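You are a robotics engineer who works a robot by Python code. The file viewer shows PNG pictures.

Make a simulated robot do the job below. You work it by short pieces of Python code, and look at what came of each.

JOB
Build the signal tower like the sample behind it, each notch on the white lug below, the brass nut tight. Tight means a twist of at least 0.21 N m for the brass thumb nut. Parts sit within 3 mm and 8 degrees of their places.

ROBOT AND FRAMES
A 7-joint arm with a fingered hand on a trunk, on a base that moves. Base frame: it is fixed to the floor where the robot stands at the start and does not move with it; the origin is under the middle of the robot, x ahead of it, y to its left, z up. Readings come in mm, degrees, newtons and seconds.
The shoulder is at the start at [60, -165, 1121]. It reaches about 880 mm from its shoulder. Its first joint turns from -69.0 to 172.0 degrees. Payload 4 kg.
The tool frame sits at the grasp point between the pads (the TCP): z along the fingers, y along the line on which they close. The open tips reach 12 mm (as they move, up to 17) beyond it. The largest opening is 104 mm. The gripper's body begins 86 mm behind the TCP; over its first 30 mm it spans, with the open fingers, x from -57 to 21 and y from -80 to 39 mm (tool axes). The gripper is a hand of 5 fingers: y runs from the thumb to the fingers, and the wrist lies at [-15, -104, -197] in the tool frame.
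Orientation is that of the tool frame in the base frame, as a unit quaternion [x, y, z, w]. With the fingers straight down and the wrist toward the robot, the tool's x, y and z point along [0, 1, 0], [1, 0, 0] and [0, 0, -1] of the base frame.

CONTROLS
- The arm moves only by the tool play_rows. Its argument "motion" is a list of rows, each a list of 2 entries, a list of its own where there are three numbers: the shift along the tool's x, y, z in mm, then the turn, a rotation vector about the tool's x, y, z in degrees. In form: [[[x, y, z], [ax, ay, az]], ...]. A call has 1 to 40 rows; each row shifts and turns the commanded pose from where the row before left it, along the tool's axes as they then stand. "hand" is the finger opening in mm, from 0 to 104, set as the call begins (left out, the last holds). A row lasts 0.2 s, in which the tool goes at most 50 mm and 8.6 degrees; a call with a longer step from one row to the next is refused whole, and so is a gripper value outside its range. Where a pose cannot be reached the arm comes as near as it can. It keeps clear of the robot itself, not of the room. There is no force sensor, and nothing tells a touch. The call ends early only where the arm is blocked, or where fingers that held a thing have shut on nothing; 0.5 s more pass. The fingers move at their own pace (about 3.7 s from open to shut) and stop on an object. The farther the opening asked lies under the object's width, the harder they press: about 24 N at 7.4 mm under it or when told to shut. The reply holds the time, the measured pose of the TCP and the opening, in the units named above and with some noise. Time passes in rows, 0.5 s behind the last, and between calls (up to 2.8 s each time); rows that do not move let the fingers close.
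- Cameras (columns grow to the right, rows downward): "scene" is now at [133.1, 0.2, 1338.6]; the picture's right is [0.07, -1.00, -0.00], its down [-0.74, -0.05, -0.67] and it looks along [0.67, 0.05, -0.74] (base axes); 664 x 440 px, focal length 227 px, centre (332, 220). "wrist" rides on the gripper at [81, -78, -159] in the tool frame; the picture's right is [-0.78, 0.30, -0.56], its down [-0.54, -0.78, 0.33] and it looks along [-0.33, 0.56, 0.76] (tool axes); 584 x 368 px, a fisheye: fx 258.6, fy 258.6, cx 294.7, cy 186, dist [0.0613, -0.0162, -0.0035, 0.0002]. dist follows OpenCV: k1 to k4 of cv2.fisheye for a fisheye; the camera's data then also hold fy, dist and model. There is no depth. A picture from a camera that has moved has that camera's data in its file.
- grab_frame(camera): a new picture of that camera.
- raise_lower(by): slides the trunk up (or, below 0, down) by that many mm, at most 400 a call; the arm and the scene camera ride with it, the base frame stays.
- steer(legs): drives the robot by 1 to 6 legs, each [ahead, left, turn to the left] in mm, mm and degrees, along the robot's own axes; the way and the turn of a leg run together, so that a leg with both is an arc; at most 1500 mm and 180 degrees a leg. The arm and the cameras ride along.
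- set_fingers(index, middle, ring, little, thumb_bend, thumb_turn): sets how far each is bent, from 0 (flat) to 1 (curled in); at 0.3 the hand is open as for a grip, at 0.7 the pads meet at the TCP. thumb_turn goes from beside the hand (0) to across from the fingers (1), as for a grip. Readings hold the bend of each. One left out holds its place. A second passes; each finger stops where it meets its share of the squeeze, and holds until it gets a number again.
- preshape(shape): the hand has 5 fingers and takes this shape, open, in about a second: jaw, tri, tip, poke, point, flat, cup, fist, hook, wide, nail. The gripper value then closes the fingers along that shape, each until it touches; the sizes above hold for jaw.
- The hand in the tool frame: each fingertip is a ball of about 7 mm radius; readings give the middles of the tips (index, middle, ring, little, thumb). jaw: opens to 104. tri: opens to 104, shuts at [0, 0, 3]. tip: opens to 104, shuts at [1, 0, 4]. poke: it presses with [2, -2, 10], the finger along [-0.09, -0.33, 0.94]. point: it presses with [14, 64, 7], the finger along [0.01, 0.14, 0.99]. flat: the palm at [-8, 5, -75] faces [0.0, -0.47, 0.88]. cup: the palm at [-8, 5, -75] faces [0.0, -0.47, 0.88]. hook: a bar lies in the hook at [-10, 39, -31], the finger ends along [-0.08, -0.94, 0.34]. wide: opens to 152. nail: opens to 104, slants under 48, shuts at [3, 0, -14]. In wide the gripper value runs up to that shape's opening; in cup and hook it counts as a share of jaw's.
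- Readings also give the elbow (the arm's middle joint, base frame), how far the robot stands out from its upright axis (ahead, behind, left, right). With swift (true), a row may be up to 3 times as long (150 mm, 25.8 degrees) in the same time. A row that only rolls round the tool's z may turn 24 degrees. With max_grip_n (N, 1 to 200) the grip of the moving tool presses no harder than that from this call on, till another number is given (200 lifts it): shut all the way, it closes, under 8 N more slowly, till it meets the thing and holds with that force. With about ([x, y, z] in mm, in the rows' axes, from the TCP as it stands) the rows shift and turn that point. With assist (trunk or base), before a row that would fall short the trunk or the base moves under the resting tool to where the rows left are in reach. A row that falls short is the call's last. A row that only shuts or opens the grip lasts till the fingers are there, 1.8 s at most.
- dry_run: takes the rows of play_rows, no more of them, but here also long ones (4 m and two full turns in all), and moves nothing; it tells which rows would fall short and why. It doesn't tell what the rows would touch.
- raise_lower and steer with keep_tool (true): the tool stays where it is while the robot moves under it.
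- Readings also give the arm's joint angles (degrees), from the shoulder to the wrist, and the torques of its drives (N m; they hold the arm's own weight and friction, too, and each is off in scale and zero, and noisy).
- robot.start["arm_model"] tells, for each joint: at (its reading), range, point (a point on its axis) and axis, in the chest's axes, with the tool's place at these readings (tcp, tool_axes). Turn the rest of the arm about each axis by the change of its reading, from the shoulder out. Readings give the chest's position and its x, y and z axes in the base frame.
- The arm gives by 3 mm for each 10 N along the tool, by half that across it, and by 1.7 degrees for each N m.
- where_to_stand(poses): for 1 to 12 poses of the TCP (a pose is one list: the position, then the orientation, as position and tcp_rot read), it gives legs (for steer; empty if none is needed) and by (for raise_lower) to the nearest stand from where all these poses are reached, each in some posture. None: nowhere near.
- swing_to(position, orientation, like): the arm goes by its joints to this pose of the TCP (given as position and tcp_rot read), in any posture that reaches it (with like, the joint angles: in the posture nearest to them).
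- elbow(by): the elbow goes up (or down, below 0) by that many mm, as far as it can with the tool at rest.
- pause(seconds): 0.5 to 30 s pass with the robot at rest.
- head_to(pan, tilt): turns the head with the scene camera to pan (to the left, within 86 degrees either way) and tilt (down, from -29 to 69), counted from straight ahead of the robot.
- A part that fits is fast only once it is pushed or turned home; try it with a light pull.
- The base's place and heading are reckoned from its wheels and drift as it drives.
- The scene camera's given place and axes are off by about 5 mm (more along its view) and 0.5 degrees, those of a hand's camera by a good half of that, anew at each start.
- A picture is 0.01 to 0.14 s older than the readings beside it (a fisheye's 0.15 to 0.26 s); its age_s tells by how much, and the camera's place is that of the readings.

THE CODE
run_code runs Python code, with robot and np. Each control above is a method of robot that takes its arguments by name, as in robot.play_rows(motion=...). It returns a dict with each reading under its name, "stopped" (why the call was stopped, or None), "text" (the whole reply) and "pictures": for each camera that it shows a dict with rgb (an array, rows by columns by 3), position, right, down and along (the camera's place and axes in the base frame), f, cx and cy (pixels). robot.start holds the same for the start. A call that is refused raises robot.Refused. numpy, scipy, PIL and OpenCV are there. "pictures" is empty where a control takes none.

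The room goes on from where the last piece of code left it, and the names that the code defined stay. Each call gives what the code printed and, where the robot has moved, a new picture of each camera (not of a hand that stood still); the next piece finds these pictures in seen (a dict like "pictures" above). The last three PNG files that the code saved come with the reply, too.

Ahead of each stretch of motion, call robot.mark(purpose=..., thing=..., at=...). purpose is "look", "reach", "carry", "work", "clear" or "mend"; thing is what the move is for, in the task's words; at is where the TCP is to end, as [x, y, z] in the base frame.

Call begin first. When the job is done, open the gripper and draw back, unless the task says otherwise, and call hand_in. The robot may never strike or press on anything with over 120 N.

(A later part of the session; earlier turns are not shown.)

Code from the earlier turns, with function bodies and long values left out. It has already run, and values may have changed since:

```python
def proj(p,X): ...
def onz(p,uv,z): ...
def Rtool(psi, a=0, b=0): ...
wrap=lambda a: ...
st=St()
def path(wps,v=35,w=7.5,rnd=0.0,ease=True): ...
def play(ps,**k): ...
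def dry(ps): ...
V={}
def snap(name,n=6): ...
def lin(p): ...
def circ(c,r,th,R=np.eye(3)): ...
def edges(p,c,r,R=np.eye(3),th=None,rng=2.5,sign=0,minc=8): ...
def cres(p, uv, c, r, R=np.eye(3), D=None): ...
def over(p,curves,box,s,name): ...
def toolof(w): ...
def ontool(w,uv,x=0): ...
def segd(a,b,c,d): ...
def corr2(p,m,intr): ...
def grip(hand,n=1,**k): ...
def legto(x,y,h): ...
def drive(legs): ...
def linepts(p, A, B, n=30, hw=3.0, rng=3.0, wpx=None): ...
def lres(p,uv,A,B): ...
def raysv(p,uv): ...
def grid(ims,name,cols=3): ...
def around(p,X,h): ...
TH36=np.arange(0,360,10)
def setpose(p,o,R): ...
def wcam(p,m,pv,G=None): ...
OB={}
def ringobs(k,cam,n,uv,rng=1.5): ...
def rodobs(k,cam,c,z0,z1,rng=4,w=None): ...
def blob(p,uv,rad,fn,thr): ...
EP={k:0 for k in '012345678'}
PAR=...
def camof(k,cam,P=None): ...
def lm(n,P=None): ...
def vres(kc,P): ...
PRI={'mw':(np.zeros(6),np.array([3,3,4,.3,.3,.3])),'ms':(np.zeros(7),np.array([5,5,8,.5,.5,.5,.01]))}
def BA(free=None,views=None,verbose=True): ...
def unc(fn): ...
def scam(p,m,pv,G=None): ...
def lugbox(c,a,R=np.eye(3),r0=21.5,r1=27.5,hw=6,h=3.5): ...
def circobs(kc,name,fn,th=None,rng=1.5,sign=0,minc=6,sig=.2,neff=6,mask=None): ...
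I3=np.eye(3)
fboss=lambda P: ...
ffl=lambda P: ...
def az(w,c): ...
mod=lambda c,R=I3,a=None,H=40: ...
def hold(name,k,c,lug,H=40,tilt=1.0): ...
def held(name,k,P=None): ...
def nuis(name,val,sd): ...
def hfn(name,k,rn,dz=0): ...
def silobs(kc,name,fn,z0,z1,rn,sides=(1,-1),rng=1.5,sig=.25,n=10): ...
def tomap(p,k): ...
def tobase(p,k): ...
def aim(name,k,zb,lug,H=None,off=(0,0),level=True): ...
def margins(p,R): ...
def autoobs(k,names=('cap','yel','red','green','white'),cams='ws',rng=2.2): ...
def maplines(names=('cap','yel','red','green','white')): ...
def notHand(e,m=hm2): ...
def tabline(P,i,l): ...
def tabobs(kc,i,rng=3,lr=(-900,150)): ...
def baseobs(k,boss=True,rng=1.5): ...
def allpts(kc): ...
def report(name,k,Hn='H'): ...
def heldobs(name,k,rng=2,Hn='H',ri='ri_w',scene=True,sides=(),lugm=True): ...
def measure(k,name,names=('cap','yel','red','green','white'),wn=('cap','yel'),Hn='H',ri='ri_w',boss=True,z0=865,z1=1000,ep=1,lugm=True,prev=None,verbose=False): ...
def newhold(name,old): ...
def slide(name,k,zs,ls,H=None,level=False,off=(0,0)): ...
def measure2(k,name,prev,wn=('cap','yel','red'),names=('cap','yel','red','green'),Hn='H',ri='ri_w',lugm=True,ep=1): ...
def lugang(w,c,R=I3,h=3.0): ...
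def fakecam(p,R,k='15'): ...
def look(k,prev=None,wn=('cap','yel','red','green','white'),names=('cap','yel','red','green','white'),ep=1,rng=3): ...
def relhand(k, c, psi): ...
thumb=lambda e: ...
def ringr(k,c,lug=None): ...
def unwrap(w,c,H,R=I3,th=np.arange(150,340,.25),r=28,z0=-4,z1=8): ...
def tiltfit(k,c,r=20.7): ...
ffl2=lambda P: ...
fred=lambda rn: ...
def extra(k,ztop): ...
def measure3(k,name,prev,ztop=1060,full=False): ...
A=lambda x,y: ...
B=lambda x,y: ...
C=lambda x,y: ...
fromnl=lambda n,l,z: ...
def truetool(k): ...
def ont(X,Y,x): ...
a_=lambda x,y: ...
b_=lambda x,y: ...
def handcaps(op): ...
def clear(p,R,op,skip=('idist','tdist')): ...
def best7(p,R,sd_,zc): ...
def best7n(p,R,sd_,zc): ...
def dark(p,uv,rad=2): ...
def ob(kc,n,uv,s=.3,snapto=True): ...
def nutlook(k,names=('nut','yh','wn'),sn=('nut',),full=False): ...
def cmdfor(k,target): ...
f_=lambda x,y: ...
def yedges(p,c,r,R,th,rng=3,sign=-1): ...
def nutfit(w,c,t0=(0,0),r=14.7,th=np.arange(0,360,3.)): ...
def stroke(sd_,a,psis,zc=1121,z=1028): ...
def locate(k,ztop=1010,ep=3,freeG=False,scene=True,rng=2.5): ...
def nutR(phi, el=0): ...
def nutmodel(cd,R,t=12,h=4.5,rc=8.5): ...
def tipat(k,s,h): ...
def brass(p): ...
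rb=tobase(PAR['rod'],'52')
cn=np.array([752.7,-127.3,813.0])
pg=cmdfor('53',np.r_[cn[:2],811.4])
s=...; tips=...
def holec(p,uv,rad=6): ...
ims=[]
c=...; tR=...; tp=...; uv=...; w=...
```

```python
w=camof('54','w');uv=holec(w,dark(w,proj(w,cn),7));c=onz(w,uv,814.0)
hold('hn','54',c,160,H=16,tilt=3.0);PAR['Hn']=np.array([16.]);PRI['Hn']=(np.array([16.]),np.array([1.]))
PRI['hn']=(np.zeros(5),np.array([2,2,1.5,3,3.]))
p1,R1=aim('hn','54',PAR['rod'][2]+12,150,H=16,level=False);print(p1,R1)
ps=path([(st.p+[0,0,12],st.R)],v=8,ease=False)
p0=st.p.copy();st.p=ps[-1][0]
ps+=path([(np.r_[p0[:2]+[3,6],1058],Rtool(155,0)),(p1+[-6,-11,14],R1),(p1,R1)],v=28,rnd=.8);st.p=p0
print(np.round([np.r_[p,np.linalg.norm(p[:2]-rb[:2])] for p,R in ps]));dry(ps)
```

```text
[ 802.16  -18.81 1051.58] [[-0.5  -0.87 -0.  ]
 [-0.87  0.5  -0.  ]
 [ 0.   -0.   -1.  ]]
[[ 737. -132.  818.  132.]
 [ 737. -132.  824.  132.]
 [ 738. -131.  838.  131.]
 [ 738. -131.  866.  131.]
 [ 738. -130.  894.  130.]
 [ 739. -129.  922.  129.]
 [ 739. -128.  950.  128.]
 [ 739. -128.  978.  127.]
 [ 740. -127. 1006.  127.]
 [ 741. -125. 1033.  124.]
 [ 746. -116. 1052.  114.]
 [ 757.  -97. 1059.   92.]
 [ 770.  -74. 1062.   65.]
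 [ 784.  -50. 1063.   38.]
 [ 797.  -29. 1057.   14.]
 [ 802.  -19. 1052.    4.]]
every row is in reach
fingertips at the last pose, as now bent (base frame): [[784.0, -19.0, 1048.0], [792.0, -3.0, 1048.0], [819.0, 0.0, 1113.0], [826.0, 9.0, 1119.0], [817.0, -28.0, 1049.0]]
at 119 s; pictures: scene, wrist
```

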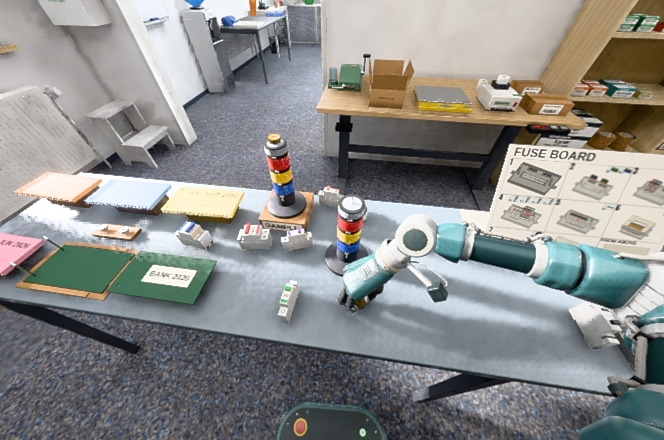

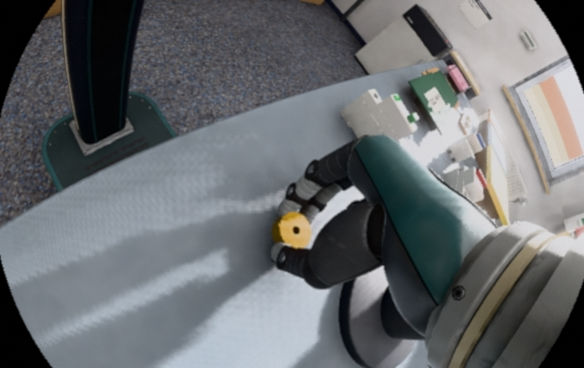

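```python
robot.mark(purpose='carry',thing='brass nut',at=list(map(float,p1-[0,0,20])))
play(ps)
snap('55');EP['55']=3;print(st.r['fingertips'])
locate('55');w=camof('55','w');s=camof('55','s')
c,R=held('hn','55');print(c,holec(w,proj(w,c)),holec(camof('54','w'),proj(w,c)))
def nutview(k,name,hw=50,hs=25):
    w=camof(k,'w');s=camof(k,'s');c,R=held(name,k);z=R[:,2];rod=PAR['rod']
    cur=[np.vstack([circ(c,14.2,TH36,R),circ(c,3,TH36[::3],R)]),circ(c-11*z,14.2,TH36,R),circ(c-16*z,8.5,TH36[::2],R),np.vstack([circ(rod,2.5,TH36[::4],I3),circ(np.r_[rod[:2],1008.8],2.5,TH36[::4],I3)]),circ(np.r_[rod[:2],1008.8],20.8,TH36,I3)]
    a=around(w,c-10*z,hw);b=around(s,c-15*z,hs)
    grid([over(w,cur,a,350//hw,None),over(s,cur,b,350//hs,None),over(w,[],a,350//hw,None),over(s,[],b,350//hs,None)],'a.png',2)
nutview('55','hn')
```

```text
t 123.3 stopped None p [ 799.6  -19.1 1048.6] dp [-2.56 -0.29 -2.98] dr [ 0.06 -0.1   0.  ] w 16.6
  q [100.6, 39.6, -83.2, 94.7, 126.0, -77.1, -47.0] tq [12.74, -1.24, 4.84, 0.04, 0.73, 0.51, 0.04] elb [945.1, -367.9, 1173.1] chest [455.0, -353.9, 1121.6] xyh [450.1, -356.5, 46.5]
[[9.2, 13.4, 4.2], [-8.0, 15.1, 4.4], [-25.1, -3.4, -65.5], [-36.8, -5.6, -71.4], [1.3, -19.5, 2.8]]
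s green ok [-0.  0.] 20.8 0.21 44 | 
chi2 3.4 n (165, 14)
s green ok [0. 0.] 20.8 0.2 44 | 
chi2 11.6 n (235, 14)
s green ok [0. 0.] 20.8 0.2 44 | 
chi2 12.0 n (237, 14)
('55', 'w') [ 0.04  0.23 -0.23 -0.03  0.08  0.06 -0.09] +- [0.55 0.58 0.37 0.1  0.07 0.12 0.15] ('rms', np.float64(0.3))
('55', 's') [ 0.08 -0.02  0.06 -0.01  0.01 -0.    0.  ] +- [0.54 0.54 0.58 0.05 0.05 0.09 1.  ] ('rms', np.float64(0.1))
[ 815.77  -16.02 1049.81] [295.18 230.26] [295.8  229.84]
at 123 s; pictures: scene, wrist, a.png
```

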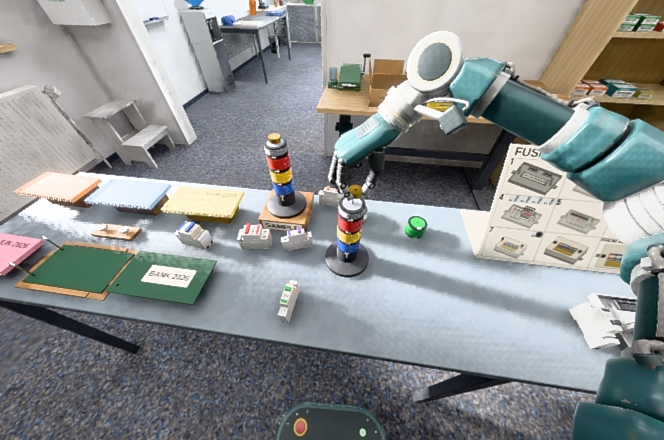

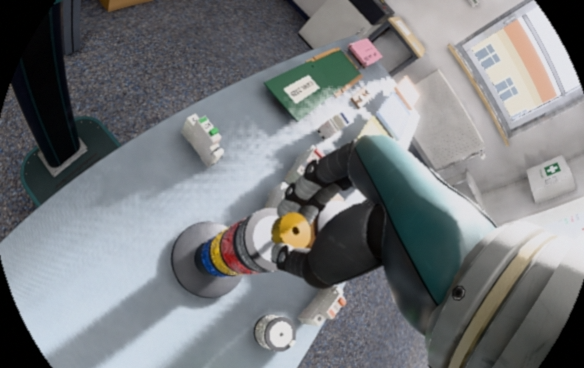

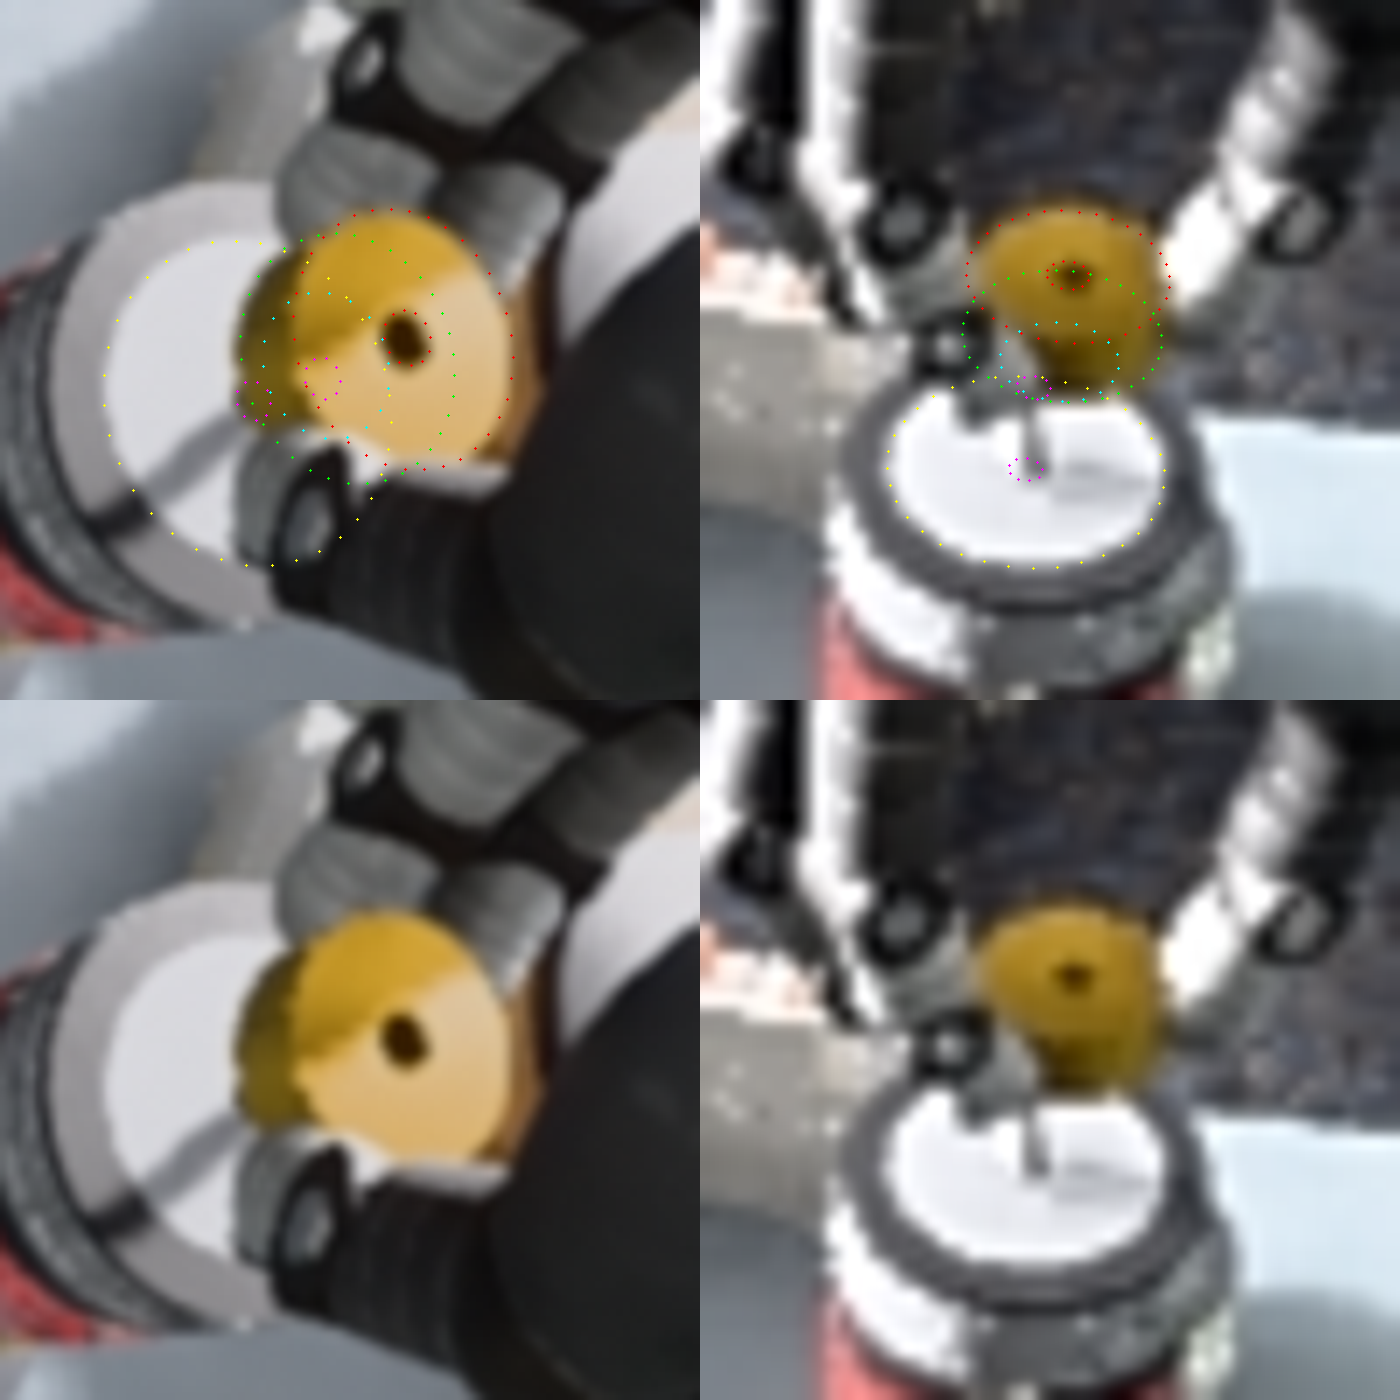

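```python
PAR['capt']=np.array([0,0,1008.8,20.8]);PRI['capt']=(PAR['capt'].copy(),np.array([.3,.3,.7,.3]))
PAR['ng']=np.array([14.25,14.1,11.]);PRI['ng']=(PAR['ng'].copy(),np.array([.2,.2,1.]))
PAR['n53']=np.array([751.8,-126.9,813.]);PRI['n53']=(PAR['n53'].copy(),np.array([3,3,1.5]))
fcap=lambda P:(np.r_[P['rod'][:2]+P['capt'][:2],P['capt'][2]],P['capt'][3],I3)
def ptobs(kc,name,uv,fn,sig):
    def f(w,P): return (proj(w,fn(P))-uv)/sig
    f.e=uv[None];OB[kc][name]=f
def nutobs(k,fn,lo=(-60,25),skip=((35,125),),scene=True):
    w=camof(k,'w');s=camof(k,'s');c,R=fn(PAR)
    ptobs((k,'w'),'nh',holec(w,proj(w,c)),lambda P:fn(P)[0],.2)
    if scene: ptobs((k,'s'),'nh',dark(s,proj(s,c),1),lambda P:fn(P)[0],.15)
    th=np.arange(0,360,4.);v=R.T@(w['position']-c);d=wrap(th-np.degrees(np.arctan2(v[1],v[0])))
    ok=np.ones(len(th),bool)
    for a,b in skip: ok&=~((d>a)&(d<b))
    e=yedges(w,c,PAR['ng'][0],R,th[ok],2)
    def f(w,P,e=e): c,R=fn(P);return cres(w,e,c,P['ng'][0],R)/(.25*np.sqrt(len(e)/8))
    f.e=e;OB[k,'w']['nt']=f
    fb=lambda P:(fn(P)[0]-fn(P)[1][:,2]*P['ng'][2],P['ng'][1],fn(P)[1])
    q=dict(w);a=lin(w);q['lin']=np.stack([a[...,2]]*3,-1);e2=edges(q,*fb(PAR),th=th[(d>lo[0])&(d<lo[1])],rng=2,sign=1)
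    def g(w,P,e=e2): return cres(w,e,*fb(P))/(.25*np.sqrt(max(len(e)/4,1)))
    g.e=e2;OB[k,'w']['nb']=g
def capobs(k,wr=(-80,25),sr=(-110,60)):
    for cam,rg in (('w',wr),('s',sr)):
        p=camof(k,cam);th=np.arange(0,360,4.);d=wrap(th-az(p,PAR['rod'])+180)
        circobs((k,cam),'capt',fcap,th=th[(d>rg[0])&(d<rg[1])],rng=2,sign=-1,sig=.15,neff=4)
def obsview(k,hw=50,hs=25):
    return [over(camof(k,cam),[o.e for o in OB[k,cam].values() if callable(o) and hasattr(o,'e')],around(camof(k,cam),truetool(k)[0]-[0,0,15],h),350//h,None) for cam,h in (('w',hw),('s',hs))]
print(az(w,PAR['rod']))
for it in range(2):
    nutobs('53',lambda P:(P['n53'],I3),lo=(-70,70),skip=())
    nutobs('55',lambda P:held('hn','55',P));capobs('55')
    vs=[(k,c) for k in ('53','55') for c in 'ws']
    BA(free=vs+['hn','ng','capt','n53'],views=vs,verbose=it==1)
report('hn','55','Hn')
grid(obsview('53')+obsview('55'),'a.png',2)
```

```text
103.84662190897478
chi2 87.0 n (675, 43)
chi2 97.4 n (683, 43)
('53', 'w') [-0.34 -0.08 -0.31 -0.07  0.35  0.13  0.11] +- [0.49 0.5  0.28 0.12 0.09 0.12 0.15] ('rms', np.float64(0.5))
('53', 's') [-0.18  0.04  0.1  -0.   -0.03  0.02  0.  ] +- [0.53 0.53 0.55 0.05 0.06 0.09 1.  ] ('rms', np.float64(0.5))
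('55', 'w') [ 0.29  0.26 -0.33 -0.03  0.1   0.07 -0.08] +- [0.4  0.45 0.33 0.09 0.07 0.12 0.15] ('rms', np.float64(0.4))
('55', 's') [ 0.15  0.01  0.05 -0.01  0.01 -0.    0.  ] +- [0.48 0.48 0.57 0.05 0.05 0.08 1.  ] ('rms', np.float64(0.2))
hn [-0.7   0.36  0.05 -0.61  0.23] +- [0.27 0.27 0.5  0.87 0.97] 
ng [14.23 13.99 11.73] +- [0.08 0.16 0.38] 
capt [  -0.18    0.02 1009.25   20.82] +- [0.21 0.23 0.43 0.18] 
n53 [ 752.06 -127.31  812.85] +- [0.3  0.41 0.74] 
bottom-tip [ 0.6  -5.16  8.46] +- [0.36 0.42 0.48] tilt [-0.57 -0.12] +- [1.05 0.78] lug 149.9
{'wtab0': 1.3, 'wfl2': 2.6, 'wgb': 0.8, 'wtab1': 0.7, 'wnh': 0.7, 'wnt': 3.0, 'wnb': 3.9, 'wcapt': 2.1, 'sgreen': 0.4, 'sfl': 1.1, 'stab1': 0.7, 'snh': 0.3, 'scapt': 1.4}
at 123 s; pictures: a.png
```

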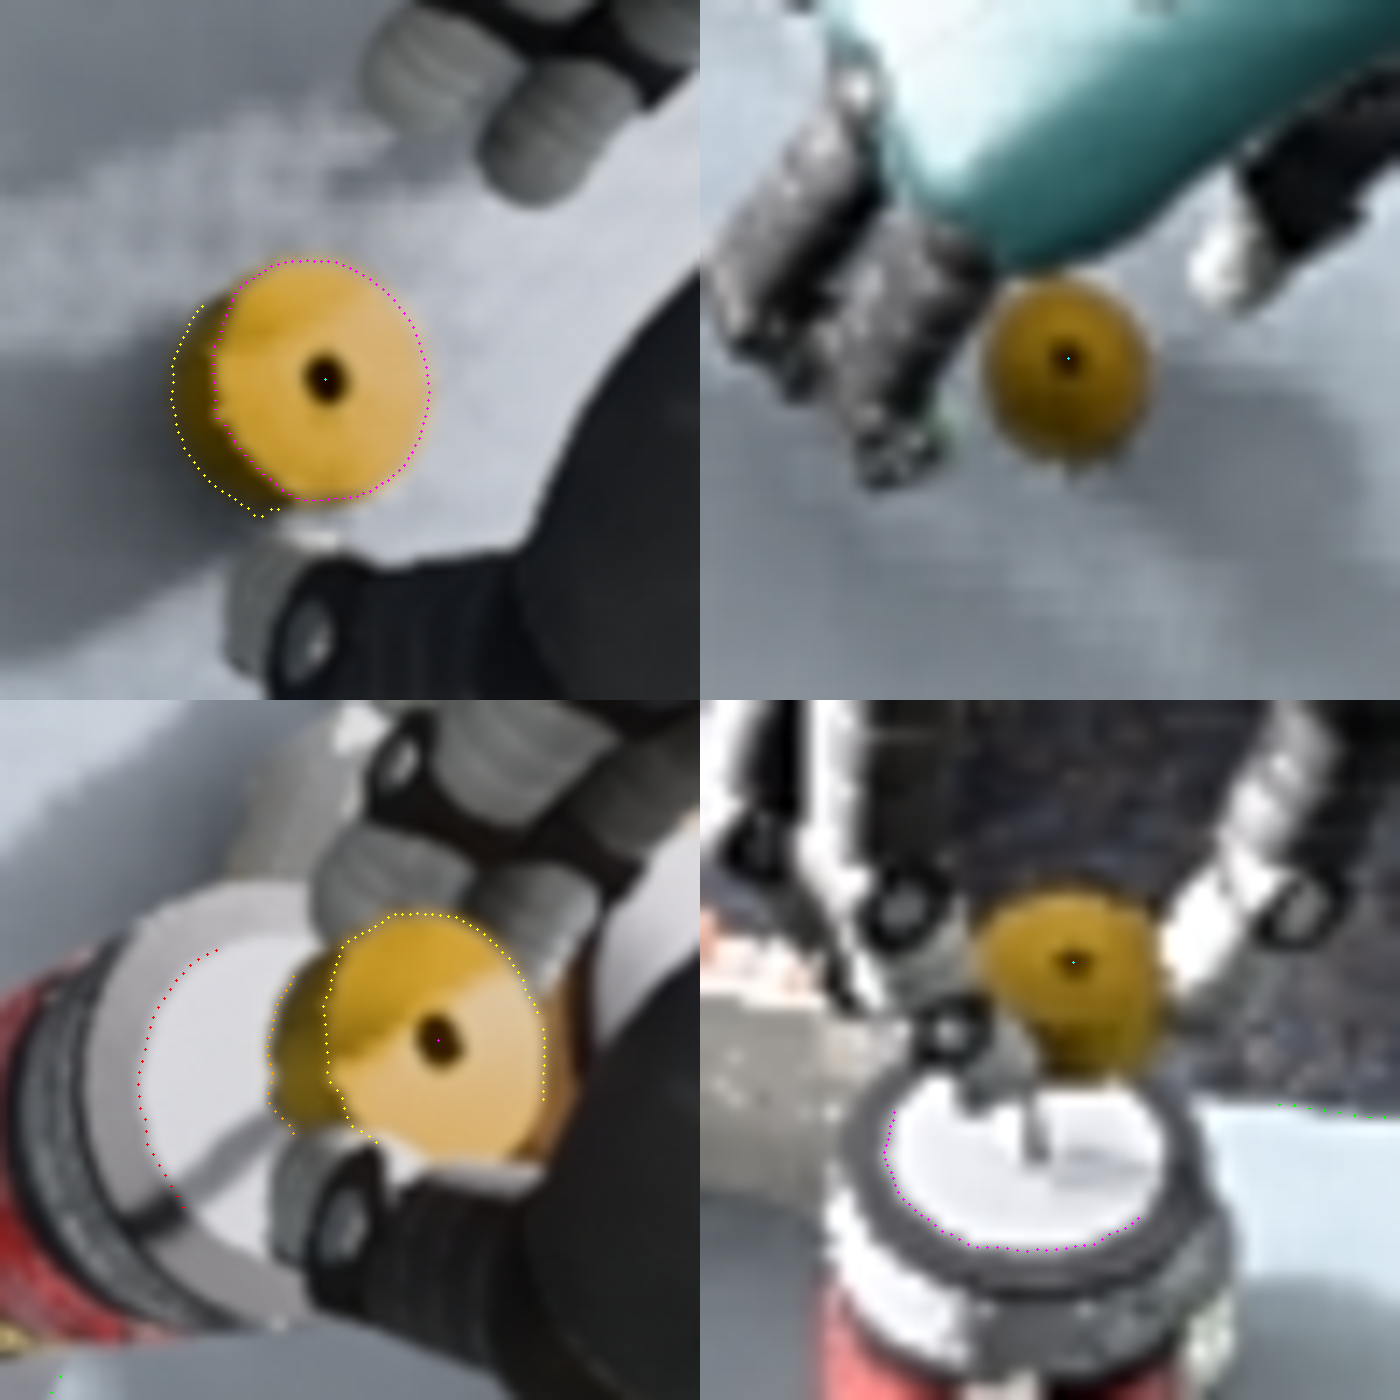

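```python
OFF=(-.3,-.2)
p2,R2=aim('hn','55',PAR['rod'][2]+3,150,H=16,level=False,off=OFF);print(p2-st.p)
play(path([(p2,st.R)],v=4))
def nutmeas(k,name,vs0=('53','55')):
    snap(k);EP[k]=3;print(st.r['fingertips']);locate(k)
    for it in range(2):
        nutobs(k,lambda P:held(name,k,P),lo=(-55,20));capobs(k)
        vs=[(j,c) for j in vs0+(k,) for c in 'ws']
        BA(free=vs+list({'hn',name})+['ng','capt','n53'],views=vs,verbose=[name,'capt',(k,'w')] if it else False)
    y=report(name,k,'Hn');nutview(k,name);return y
nutmeas('56','hn')
```

```text
[-0.88  4.96 -5.46]
t 124.3 stopped None p [ 799.9  -13.9 1045.2] dp [-1.38 -0.05 -0.92] dr [-0.1  -0.06  0.  ] w 16.6
  q [100.1, 38.6, -83.2, 93.5, 125.6, -77.0, -47.3] tq [12.32, -1.59, 4.62, -0.1, 0.69, 0.58, 0.06] elb [942.3, -359.9, 1173.9] chest [455.0, -353.7, 1121.6] xyh [450.1, -356.5, 46.5]
[[9.2, 13.4, 4.2], [-8.0, 15.1, 4.4], [-25.1, -3.4, -65.5], [-36.8, -5.6, -71.4], [1.3, -19.5, 2.8]]
s green ok [-0.1  0. ] 20.8 0.2 44 | 
chi2 2.8 n (149, 14)
s green ok [0. 0.] 20.8 0.2 44 | 
chi2 10.3 n (228, 14)
s green ok [0. 0.] 20.8 0.2 44 | 
chi2 10.3 n (228, 14)
('56', 'w') [ 0.24  0.17  0.49  0.02 -0.03  0.02 -0.25] +- [0.57 0.6  0.5  0.1  0.08 0.12 0.16] ('rms', np.float64(0.2))
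('56', 's') [ 0.11 -0.    0.06 -0.01  0.02 -0.01  0.  ] +- [0.54 0.54 0.58 0.05 0.05 0.09 1.  ] ('rms', np.float64(0.1))
chi2 139.5 n (1064, 57)
chi2 140.9 n (1063, 57)
('56', 'w') [ 0.87  0.21  0.28  0.03  0.03  0.03 -0.21] +- [0.37 0.43 0.38 0.09 0.07 0.12 0.15] ('rms', np.float64(0.4))
hn [-0.7   0.36  0.18 -1.24  0.14] +- [0.21 0.21 0.4  0.69 0.74] 
capt [  -0.32   -0.02 1009.46   20.84] +- [0.18 0.2  0.36 0.14] 
bottom-tip [0.88 1.3  5.94] +- [0.29 0.35 0.44] tilt [-0.83 -0.74] +- [0.79 0.64] lug 150.0
{'wtab0': 1.4, 'wfl2': 2.3, 'wgb': 0.6, 'wnh': 1.0, 'wnt': 4.8, 'wnb': 1.1, 'wcapt': 2.2, 'sgreen': 0.4, 'sfl': 1.1, 'stab1': 0.7, 'snh': 0.3, 'scapt': 1.5}
at 124 s; pictures: scene, wrist, a.png
```

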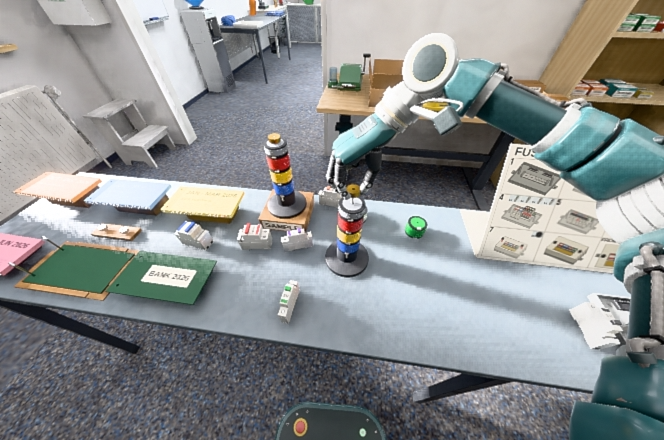

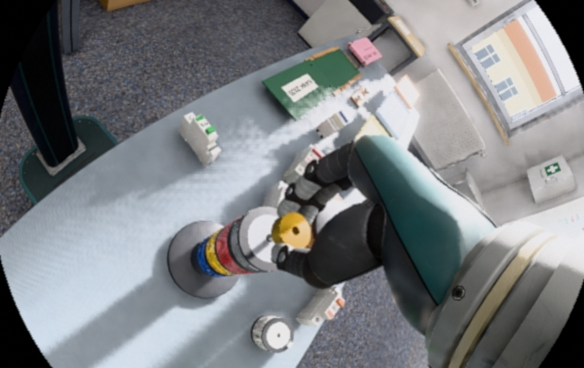

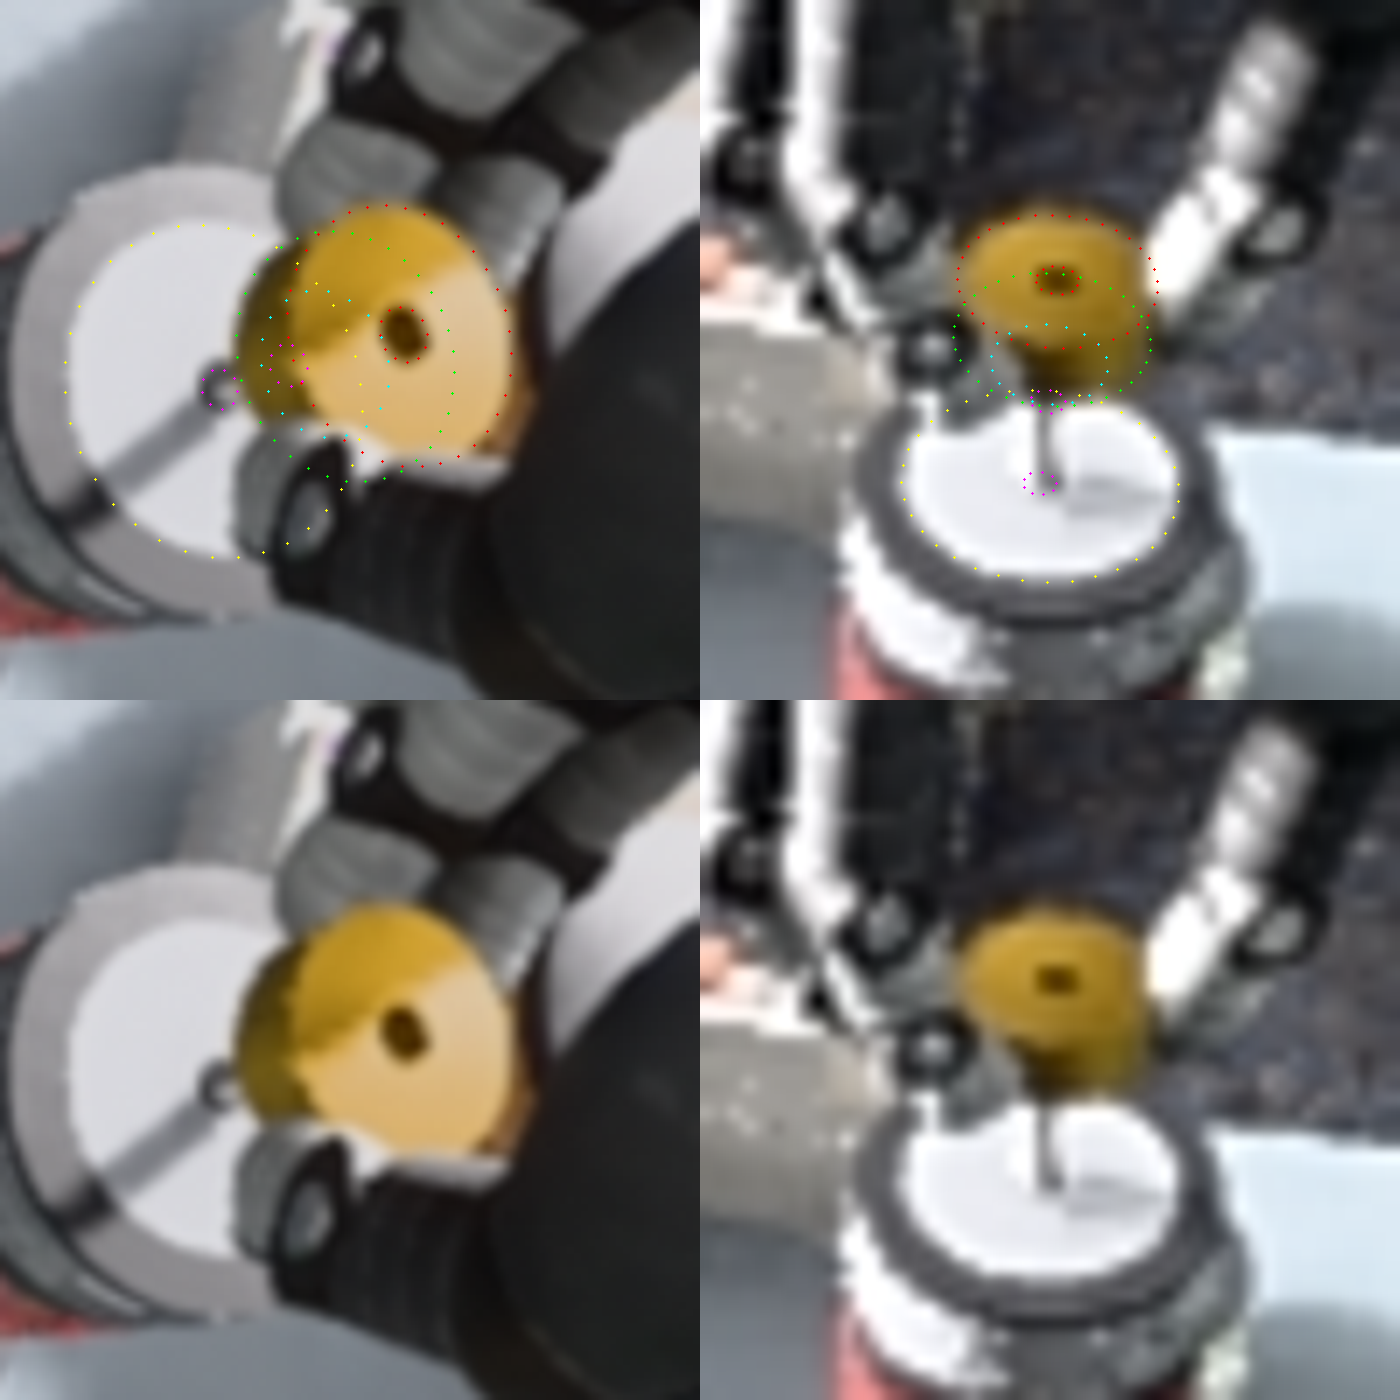

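```python
p2,R2=aim('hn','56',PAR['rod'][2]+1.3,150,H=16,level=False,off=OFF);print(p2-st.p)
play(path([(p2,st.R)],v=3))
nutmeas('57','hn',('53','55','56'))
```

```text
[-1.19 -1.49 -4.64]
t 125.2 stopped None p [ 798.3  -14.5 1041.6] dp [-1.79  0.84  0.12] dr [ 0.06 -0.1   0.  ] w 16.8
  q [99.7, 38.7, -83.3, 94.1, 125.2, -76.4, -47.2] tq [12.39, -1.21, 4.65, -0.46, 0.73, 0.5, -0.01] elb [944.4, -361.9, 1169.2] chest [455.0, -353.8, 1121.6] xyh [450.1, -356.5, 46.5]
[[9.2, 13.4, 4.2], [-8.0, 15.1, 4.4], [-25.1, -3.4, -65.5], [-36.8, -5.6, -71.4], [1.0, -19.0, 2.7]]
s green ok [-0.1  0. ] 20.8 0.19 44 | 
chi2 4.3 n (163, 14)
s green ok [0. 0.] 20.8 0.2 44 | 
chi2 12.7 n (227, 14)
s green ok [0. 0.] 20.8 0.2 44 | 
chi2 12.9 n (227, 14)
('57', 'w') [-0.21 -0.12  0.53 -0.04  0.1   0.07 -0.03] +- [0.56 0.6  0.49 0.1  0.08 0.12 0.16] ('rms', np.float64(0.3))
('57', 's') [ 0.09 -0.02  0.08 -0.01  0.01 -0.01  0.  ] +- [0.54 0.54 0.58 0.05 0.05 0.09 1.  ] ('rms', np.float64(0.1))
chi2 178.3 n (1439, 71)
chi2 178.7 n (1440, 71)
('57', 'w') [-0.44 -0.05  0.61 -0.05  0.08  0.07 -0.04] +- [0.34 0.41 0.37 0.09 0.07 0.12 0.15] ('rms', np.float64(0.4))
hn [-0.69  0.38  0.15 -1.25  0.05] +- [0.18 0.19 0.35 0.6  0.63] 
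capt [  -0.25   -0.06 1009.44   20.83] +- [0.16 0.18 0.32 0.12] 
bottom-tip [-1.1   1.73  1.77] +- [0.25 0.32 0.42] tilt [-0.72 -0.79] +- [0.66 0.57] lug 149.9
{'wtab0': 1.3, 'wfl2': 2.7, 'wgb': 0.8, 'wnh': 0.7, 'wnt': 3.5, 'wnb': 2.0, 'wcapt': 1.8, 'sgreen': 0.2, 'sfl': 1.3, 'stab1': 0.8, 'snh': 0.3, 'scapt': 2.1}
at 125 s; pictures: scene, wrist, a.png
```

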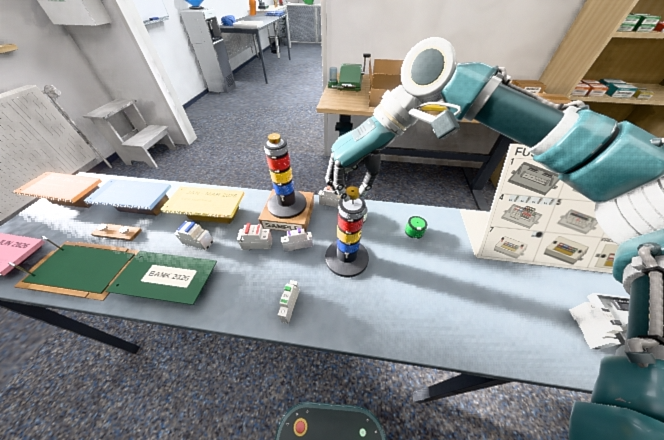

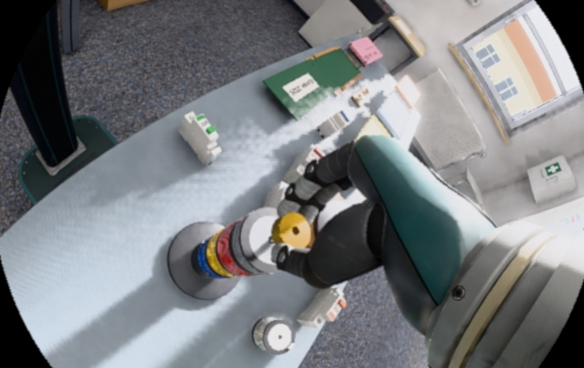

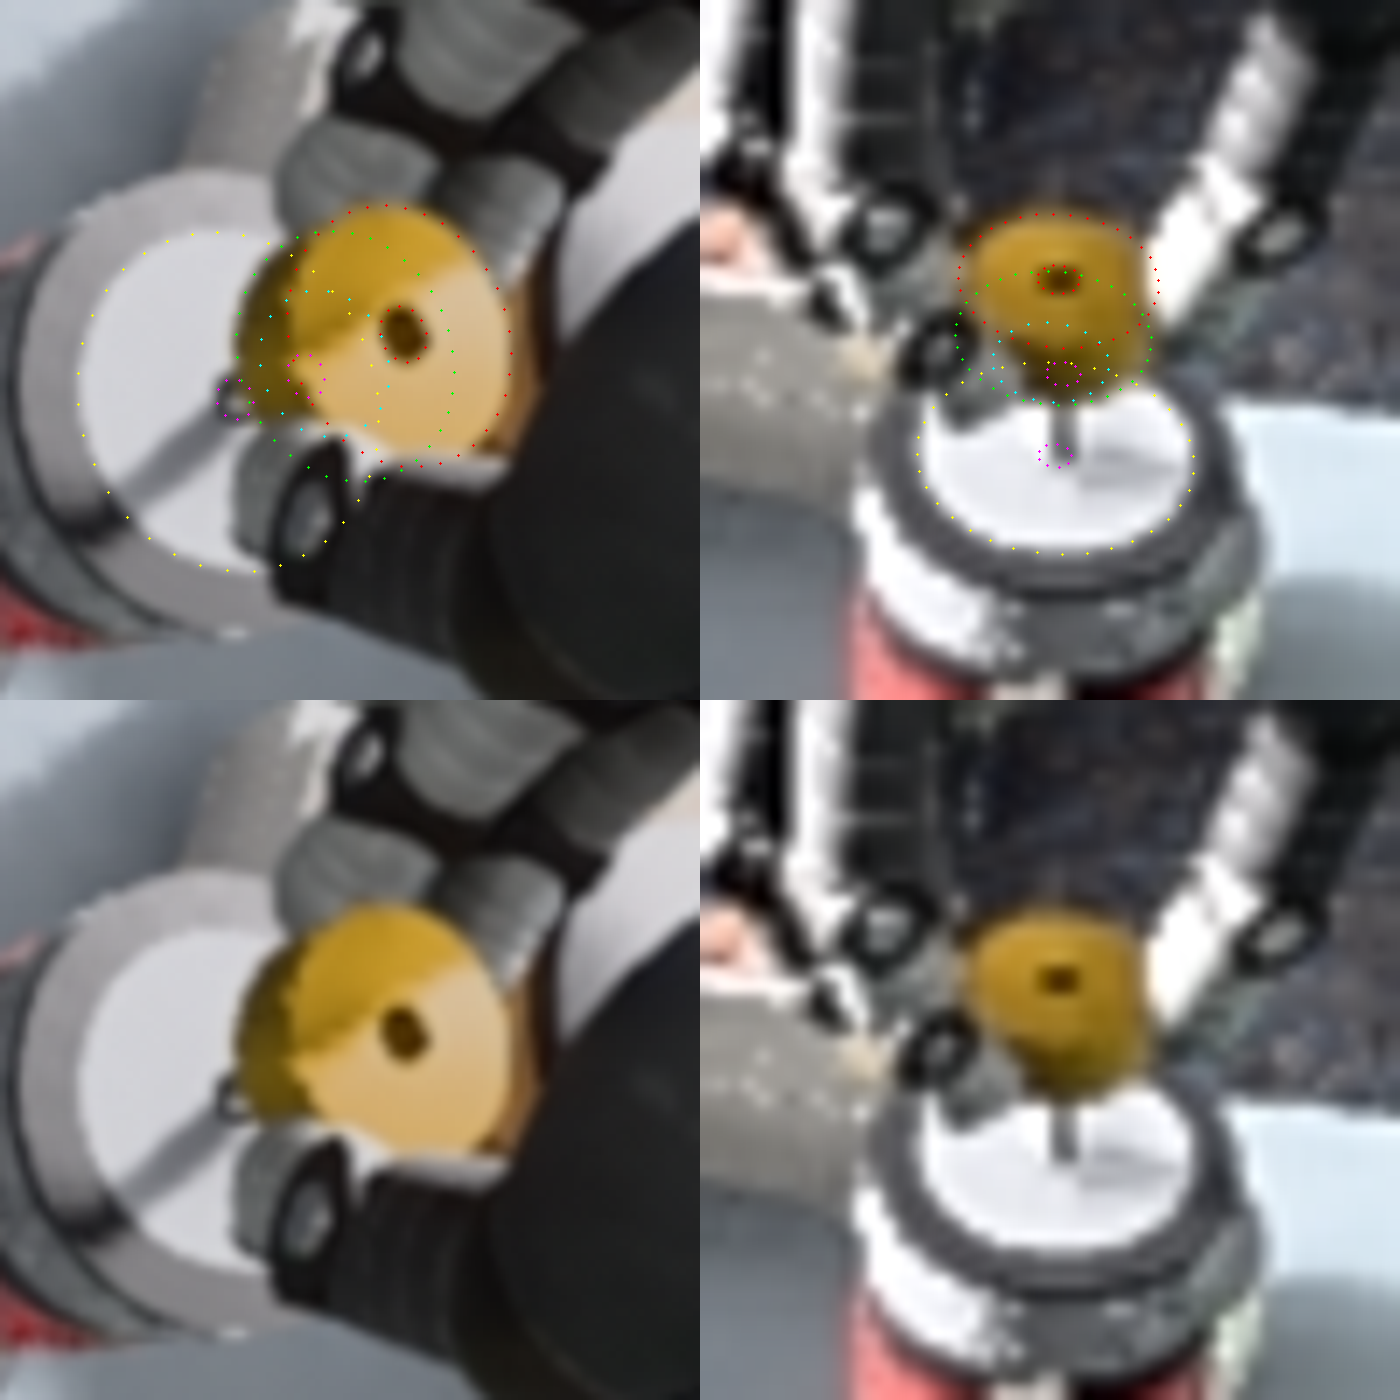

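```python
p2,R2=aim('hn','57',PAR['rod'][2]+.8,150,H=16,level=False,off=(-.1,-.2));print(p2-st.p)
play(path([(p2,st.R)],v=3))
nutmeas('58','hn',('53','55','56','57'))
```

```text
[ 0.99 -1.93 -0.97]
t 125.7 stopped None p [ 800.1  -16.7 1039.3] dp [-0.98  0.57 -1.21] dr [ 0.06 -0.1   0.  ] w 16.8
  q [99.6, 39.2, -83.3, 94.5, 125.1, -76.4, -47.3] tq [12.06, -1.66, 4.69, -0.22, 0.73, 0.55, -0.04] elb [944.5, -365.2, 1169.3] chest [455.1, -354.0, 1121.6] xyh [450.1, -356.5, 46.5]
[[9.2, 13.4, 4.2], [-8.1, 14.2, 3.4], [-25.1, -3.4, -65.5], [-36.8, -5.6, -71.4], [3.3, -18.7, 2.8]]
s green ok [-0.  0.] 20.8 0.2 44 | 
chi2 3.3 n (164, 14)
s green ok [0. 0.] 20.8 0.2 44 | 
chi2 13.6 n (218, 14)
s green ok [0. 0.] 20.8 0.2 44 | 
chi2 14.8 n (227, 14)
('58', 'w') [-0.53  0.27  0.32  0.08  0.14  0.01 -0.08] +- [0.56 0.6  0.49 0.1  0.08 0.12 0.16] ('rms', np.float64(0.3))
('58', 's') [ 0.06 -0.02  0.07 -0.01  0.   -0.01  0.  ] +- [0.54 0.54 0.58 0.05 0.05 0.09 1.  ] ('rms', np.float64(0.1))
chi2 345.4 n (1807, 85)
chi2 348.7 n (1811, 85)
('58', 'w') [-1.22  0.41  0.57  0.06  0.08  0.01 -0.11] +- [0.33 0.41 0.38 0.09 0.06 0.12 0.15] ('rms', np.float64(0.9))
hn [-0.76  0.59  0.21 -1.62  0.39] +- [0.17 0.17 0.32 0.55 0.58] 
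capt [  -0.12   -0.08 1009.43   20.87] +- [0.14 0.17 0.29 0.11] 
bottom-tip [-0.1   0.04  0.74] +- [0.24 0.32 0.45] tilt [-1.14 -1.  ] +- [0.6  0.53] lug 149.9
{'wtab0': 1.3, 'wfl2': 2.8, 'wgb': 1.0, 'wnh': 5.1, 'wnt': 8.6, 'wnb': 7.4, 'wcapt': 2.0, 'sgreen': 0.3, 'sfl': 1.4, 'stab1': 0.8, 'snh': 3.5, 'scapt': 1.9}
at 126 s; pictures: scene, wrist, a.png
```

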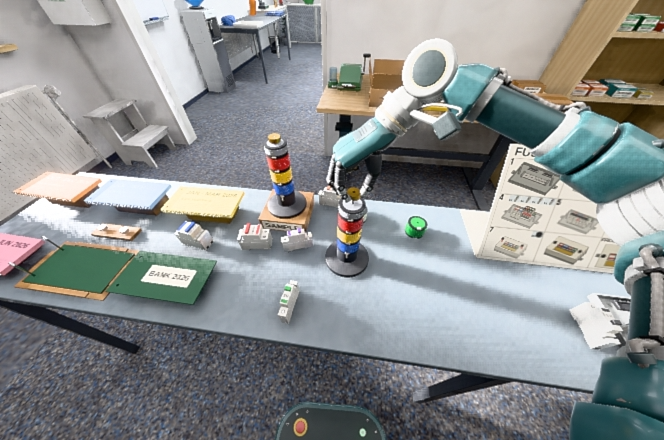

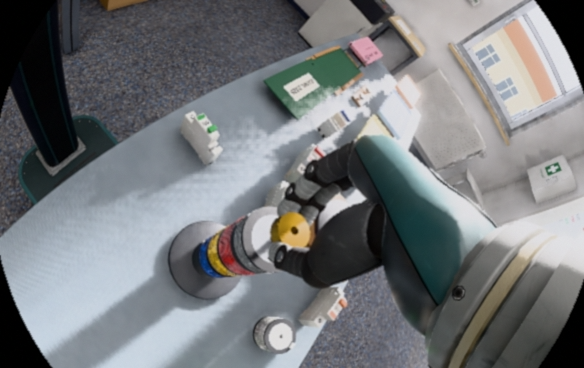

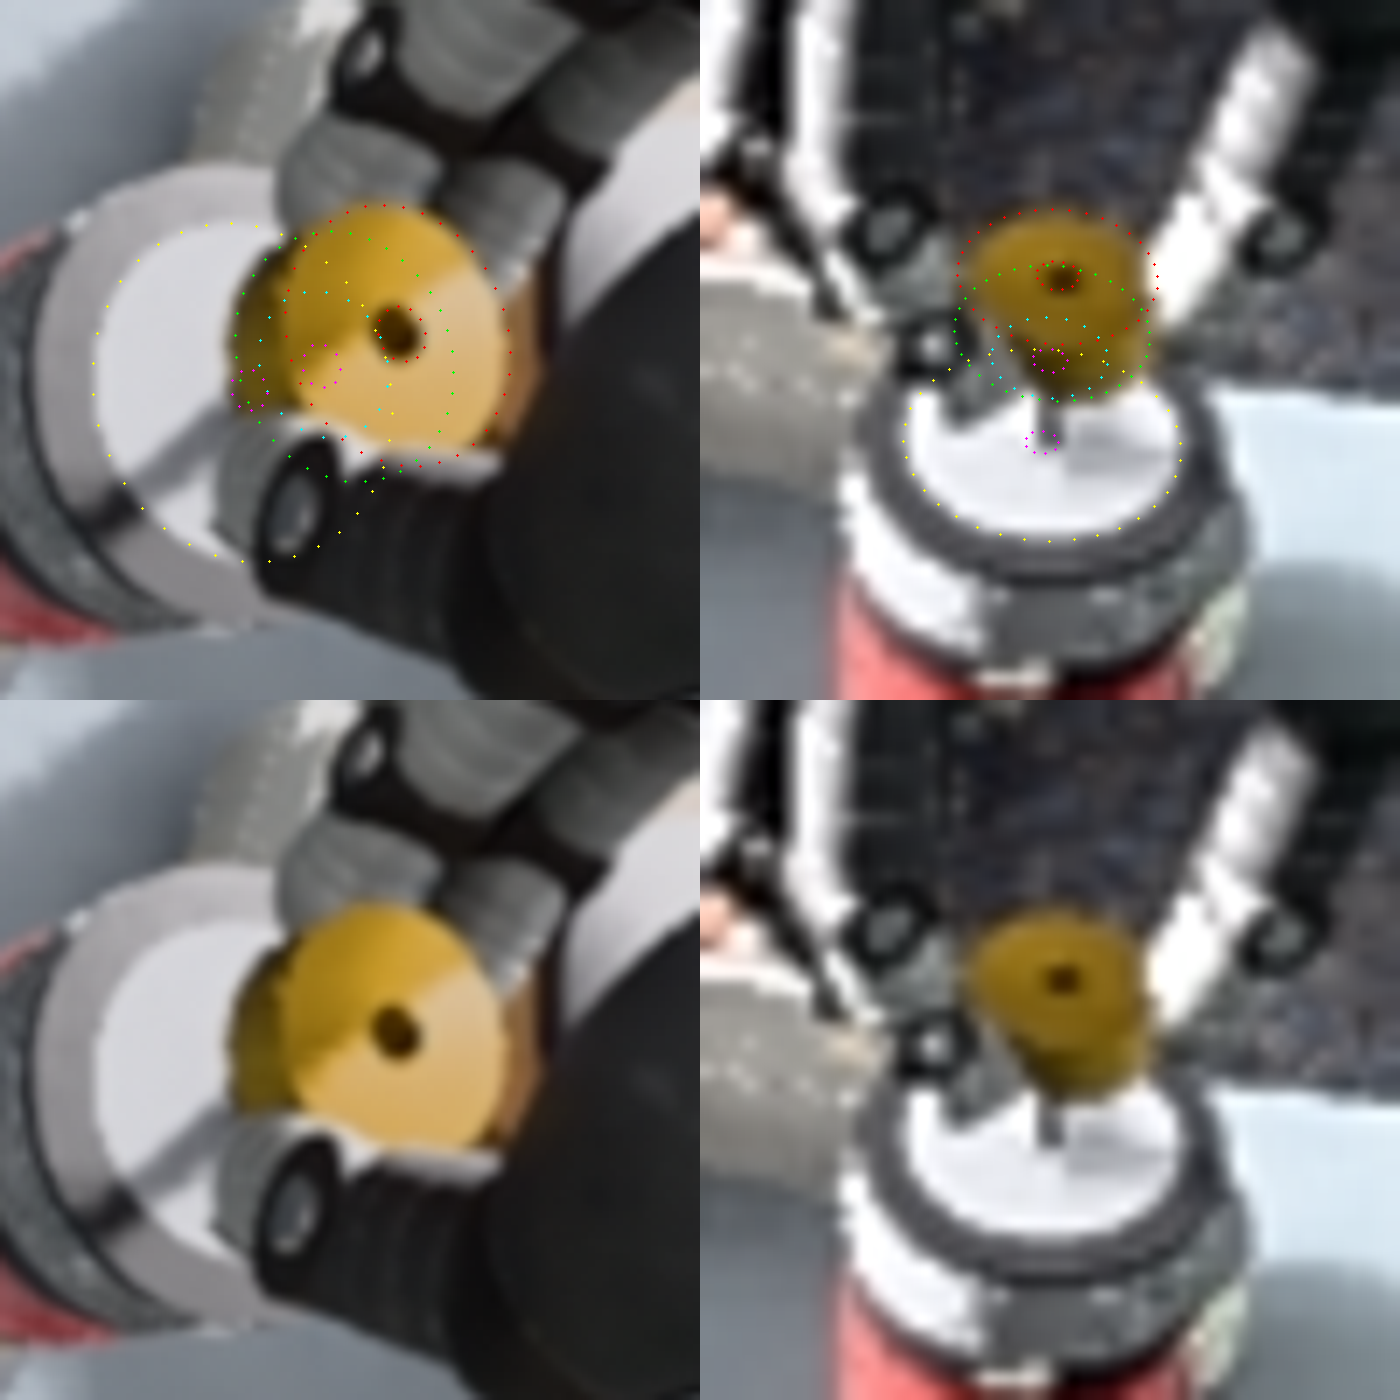

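```python
vs=[(j,c) for j in ('53','55','56','57') for c in 'ws'];BA(free=vs+['hn','ng','capt','n53'],views=vs,verbose=False)
newhold('hn2','hn');PRI['hn2']=(PAR['hn'].copy(),np.array([2,2,1.,4,4]))
def nutmeas2(k,name,lo=(-55,15),skip=((15,125),),scene=True,cap={}):
    for it in range(3):
        nutobs(k,lambda P:held(name,k,P),lo=lo,skip=skip,scene=scene);capobs(k,**cap)
        vs=[(k,c) for c in 'ws'];BA(free=vs+[name],views=vs,verbose=it==2)
    y=report(name,k,'Hn');nutview(k,name);return y
nutmeas2('58','hn2');print(PAR['hn'])
for k,n in (('57','hn'),('58','hn2')): tp,tR=truetool(k);print(tp,tR.T@(held(n,k)[0]-tp),held(n,k)[0]-PAR['rod'])
print(st.r['text'])
```

```text
chi2 178.7 n (1440, 71)
chi2 40.0 n (368, 19)
chi2 52.4 n (383, 19)
chi2 50.0 n (383, 19)
('58', 'w') [-1.43  0.61  0.57  0.04  0.06  0.02 -0.12] +- [0.26 0.38 0.38 0.09 0.06 0.12 0.15] ('rms', np.float64(0.4))
('58', 's') [-0.31 -0.11 -0.12 -0.02  0.01 -0.03  0.  ] +- [0.45 0.43 0.57 0.05 0.05 0.07 1.  ] ('rms', np.float64(0.2))
hn2 [-1.32  1.5   0.51 -2.17 -0.12] +- [0.23 0.21 0.43 0.81 1.09] 
bottom-tip [-0.26 -0.71  1.  ] +- [0.34 0.34 0.42] tilt [-1.   -1.71] +- [1.19 0.66] lug 149.9
{'wtab0': 1.3, 'wfl2': 2.8, 'wgb': 1.0, 'wnh': 0.6, 'wnt': 3.0, 'wnb': 3.9, 'wcapt': 1.9, 'sgreen': 0.3, 'sfl': 1.3, 'stab1': 0.8, 'snh': 1.5, 'scapt': 1.8}
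[-0.69  0.38  0.15 -1.25  0.05]
[ 812.92  -11.14 1042.37] [-1.87 -0.89 -0.74] [-1.3   1.51 17.77]
[ 813.7   -12.55 1041.22] [-0.75 -1.51 -1.11] [-0.54 -1.19 16.99]
time: 125.7
position: [800.1, -16.7, 1039.3]
tcp_rot: [-0.5, 0.866, 0.0, 0.001]
width: 16.8
shape: tri
bend: [0.65, 0.65, 1.0, 1.0, 0.62, 1.0]
fingertips: [[9.2, 13.4, 4.2], [-8.1, 14.2, 3.4], [-25.1, -3.4, -65.5], [-36.8, -5.6, -71.4], [3.3, -18.7, 2.8]]
joint angles: [99.6, 39.2, -83.3, 94.5, 125.1, -76.4, -47.3]
joint torques: [12.06, -1.66, 4.69, -0.22, 0.73, 0.55, -0.04]
elbow: [944.5, -365.2, 1169.3]
joints allow a turn about the tool's z of: [230.0, -120.0]
trunk travel left (down, up): [-616.0, 294.0]
robot x, y, heading: [450.1, -356.5, 46.5]
stands out: [580.0, 240.0, 240.0, 438.0]
chest position: [455.1, -354.0, 1121.6]
chest axes: [[0.6889, 0.7248, -0.0028], [-0.7248, 0.6889, 0.0024], [0.0037, 0.0004, 1.0]]
head pan, tilt: [3.7, 47.6]
at 126 s; pictures: a.png
```

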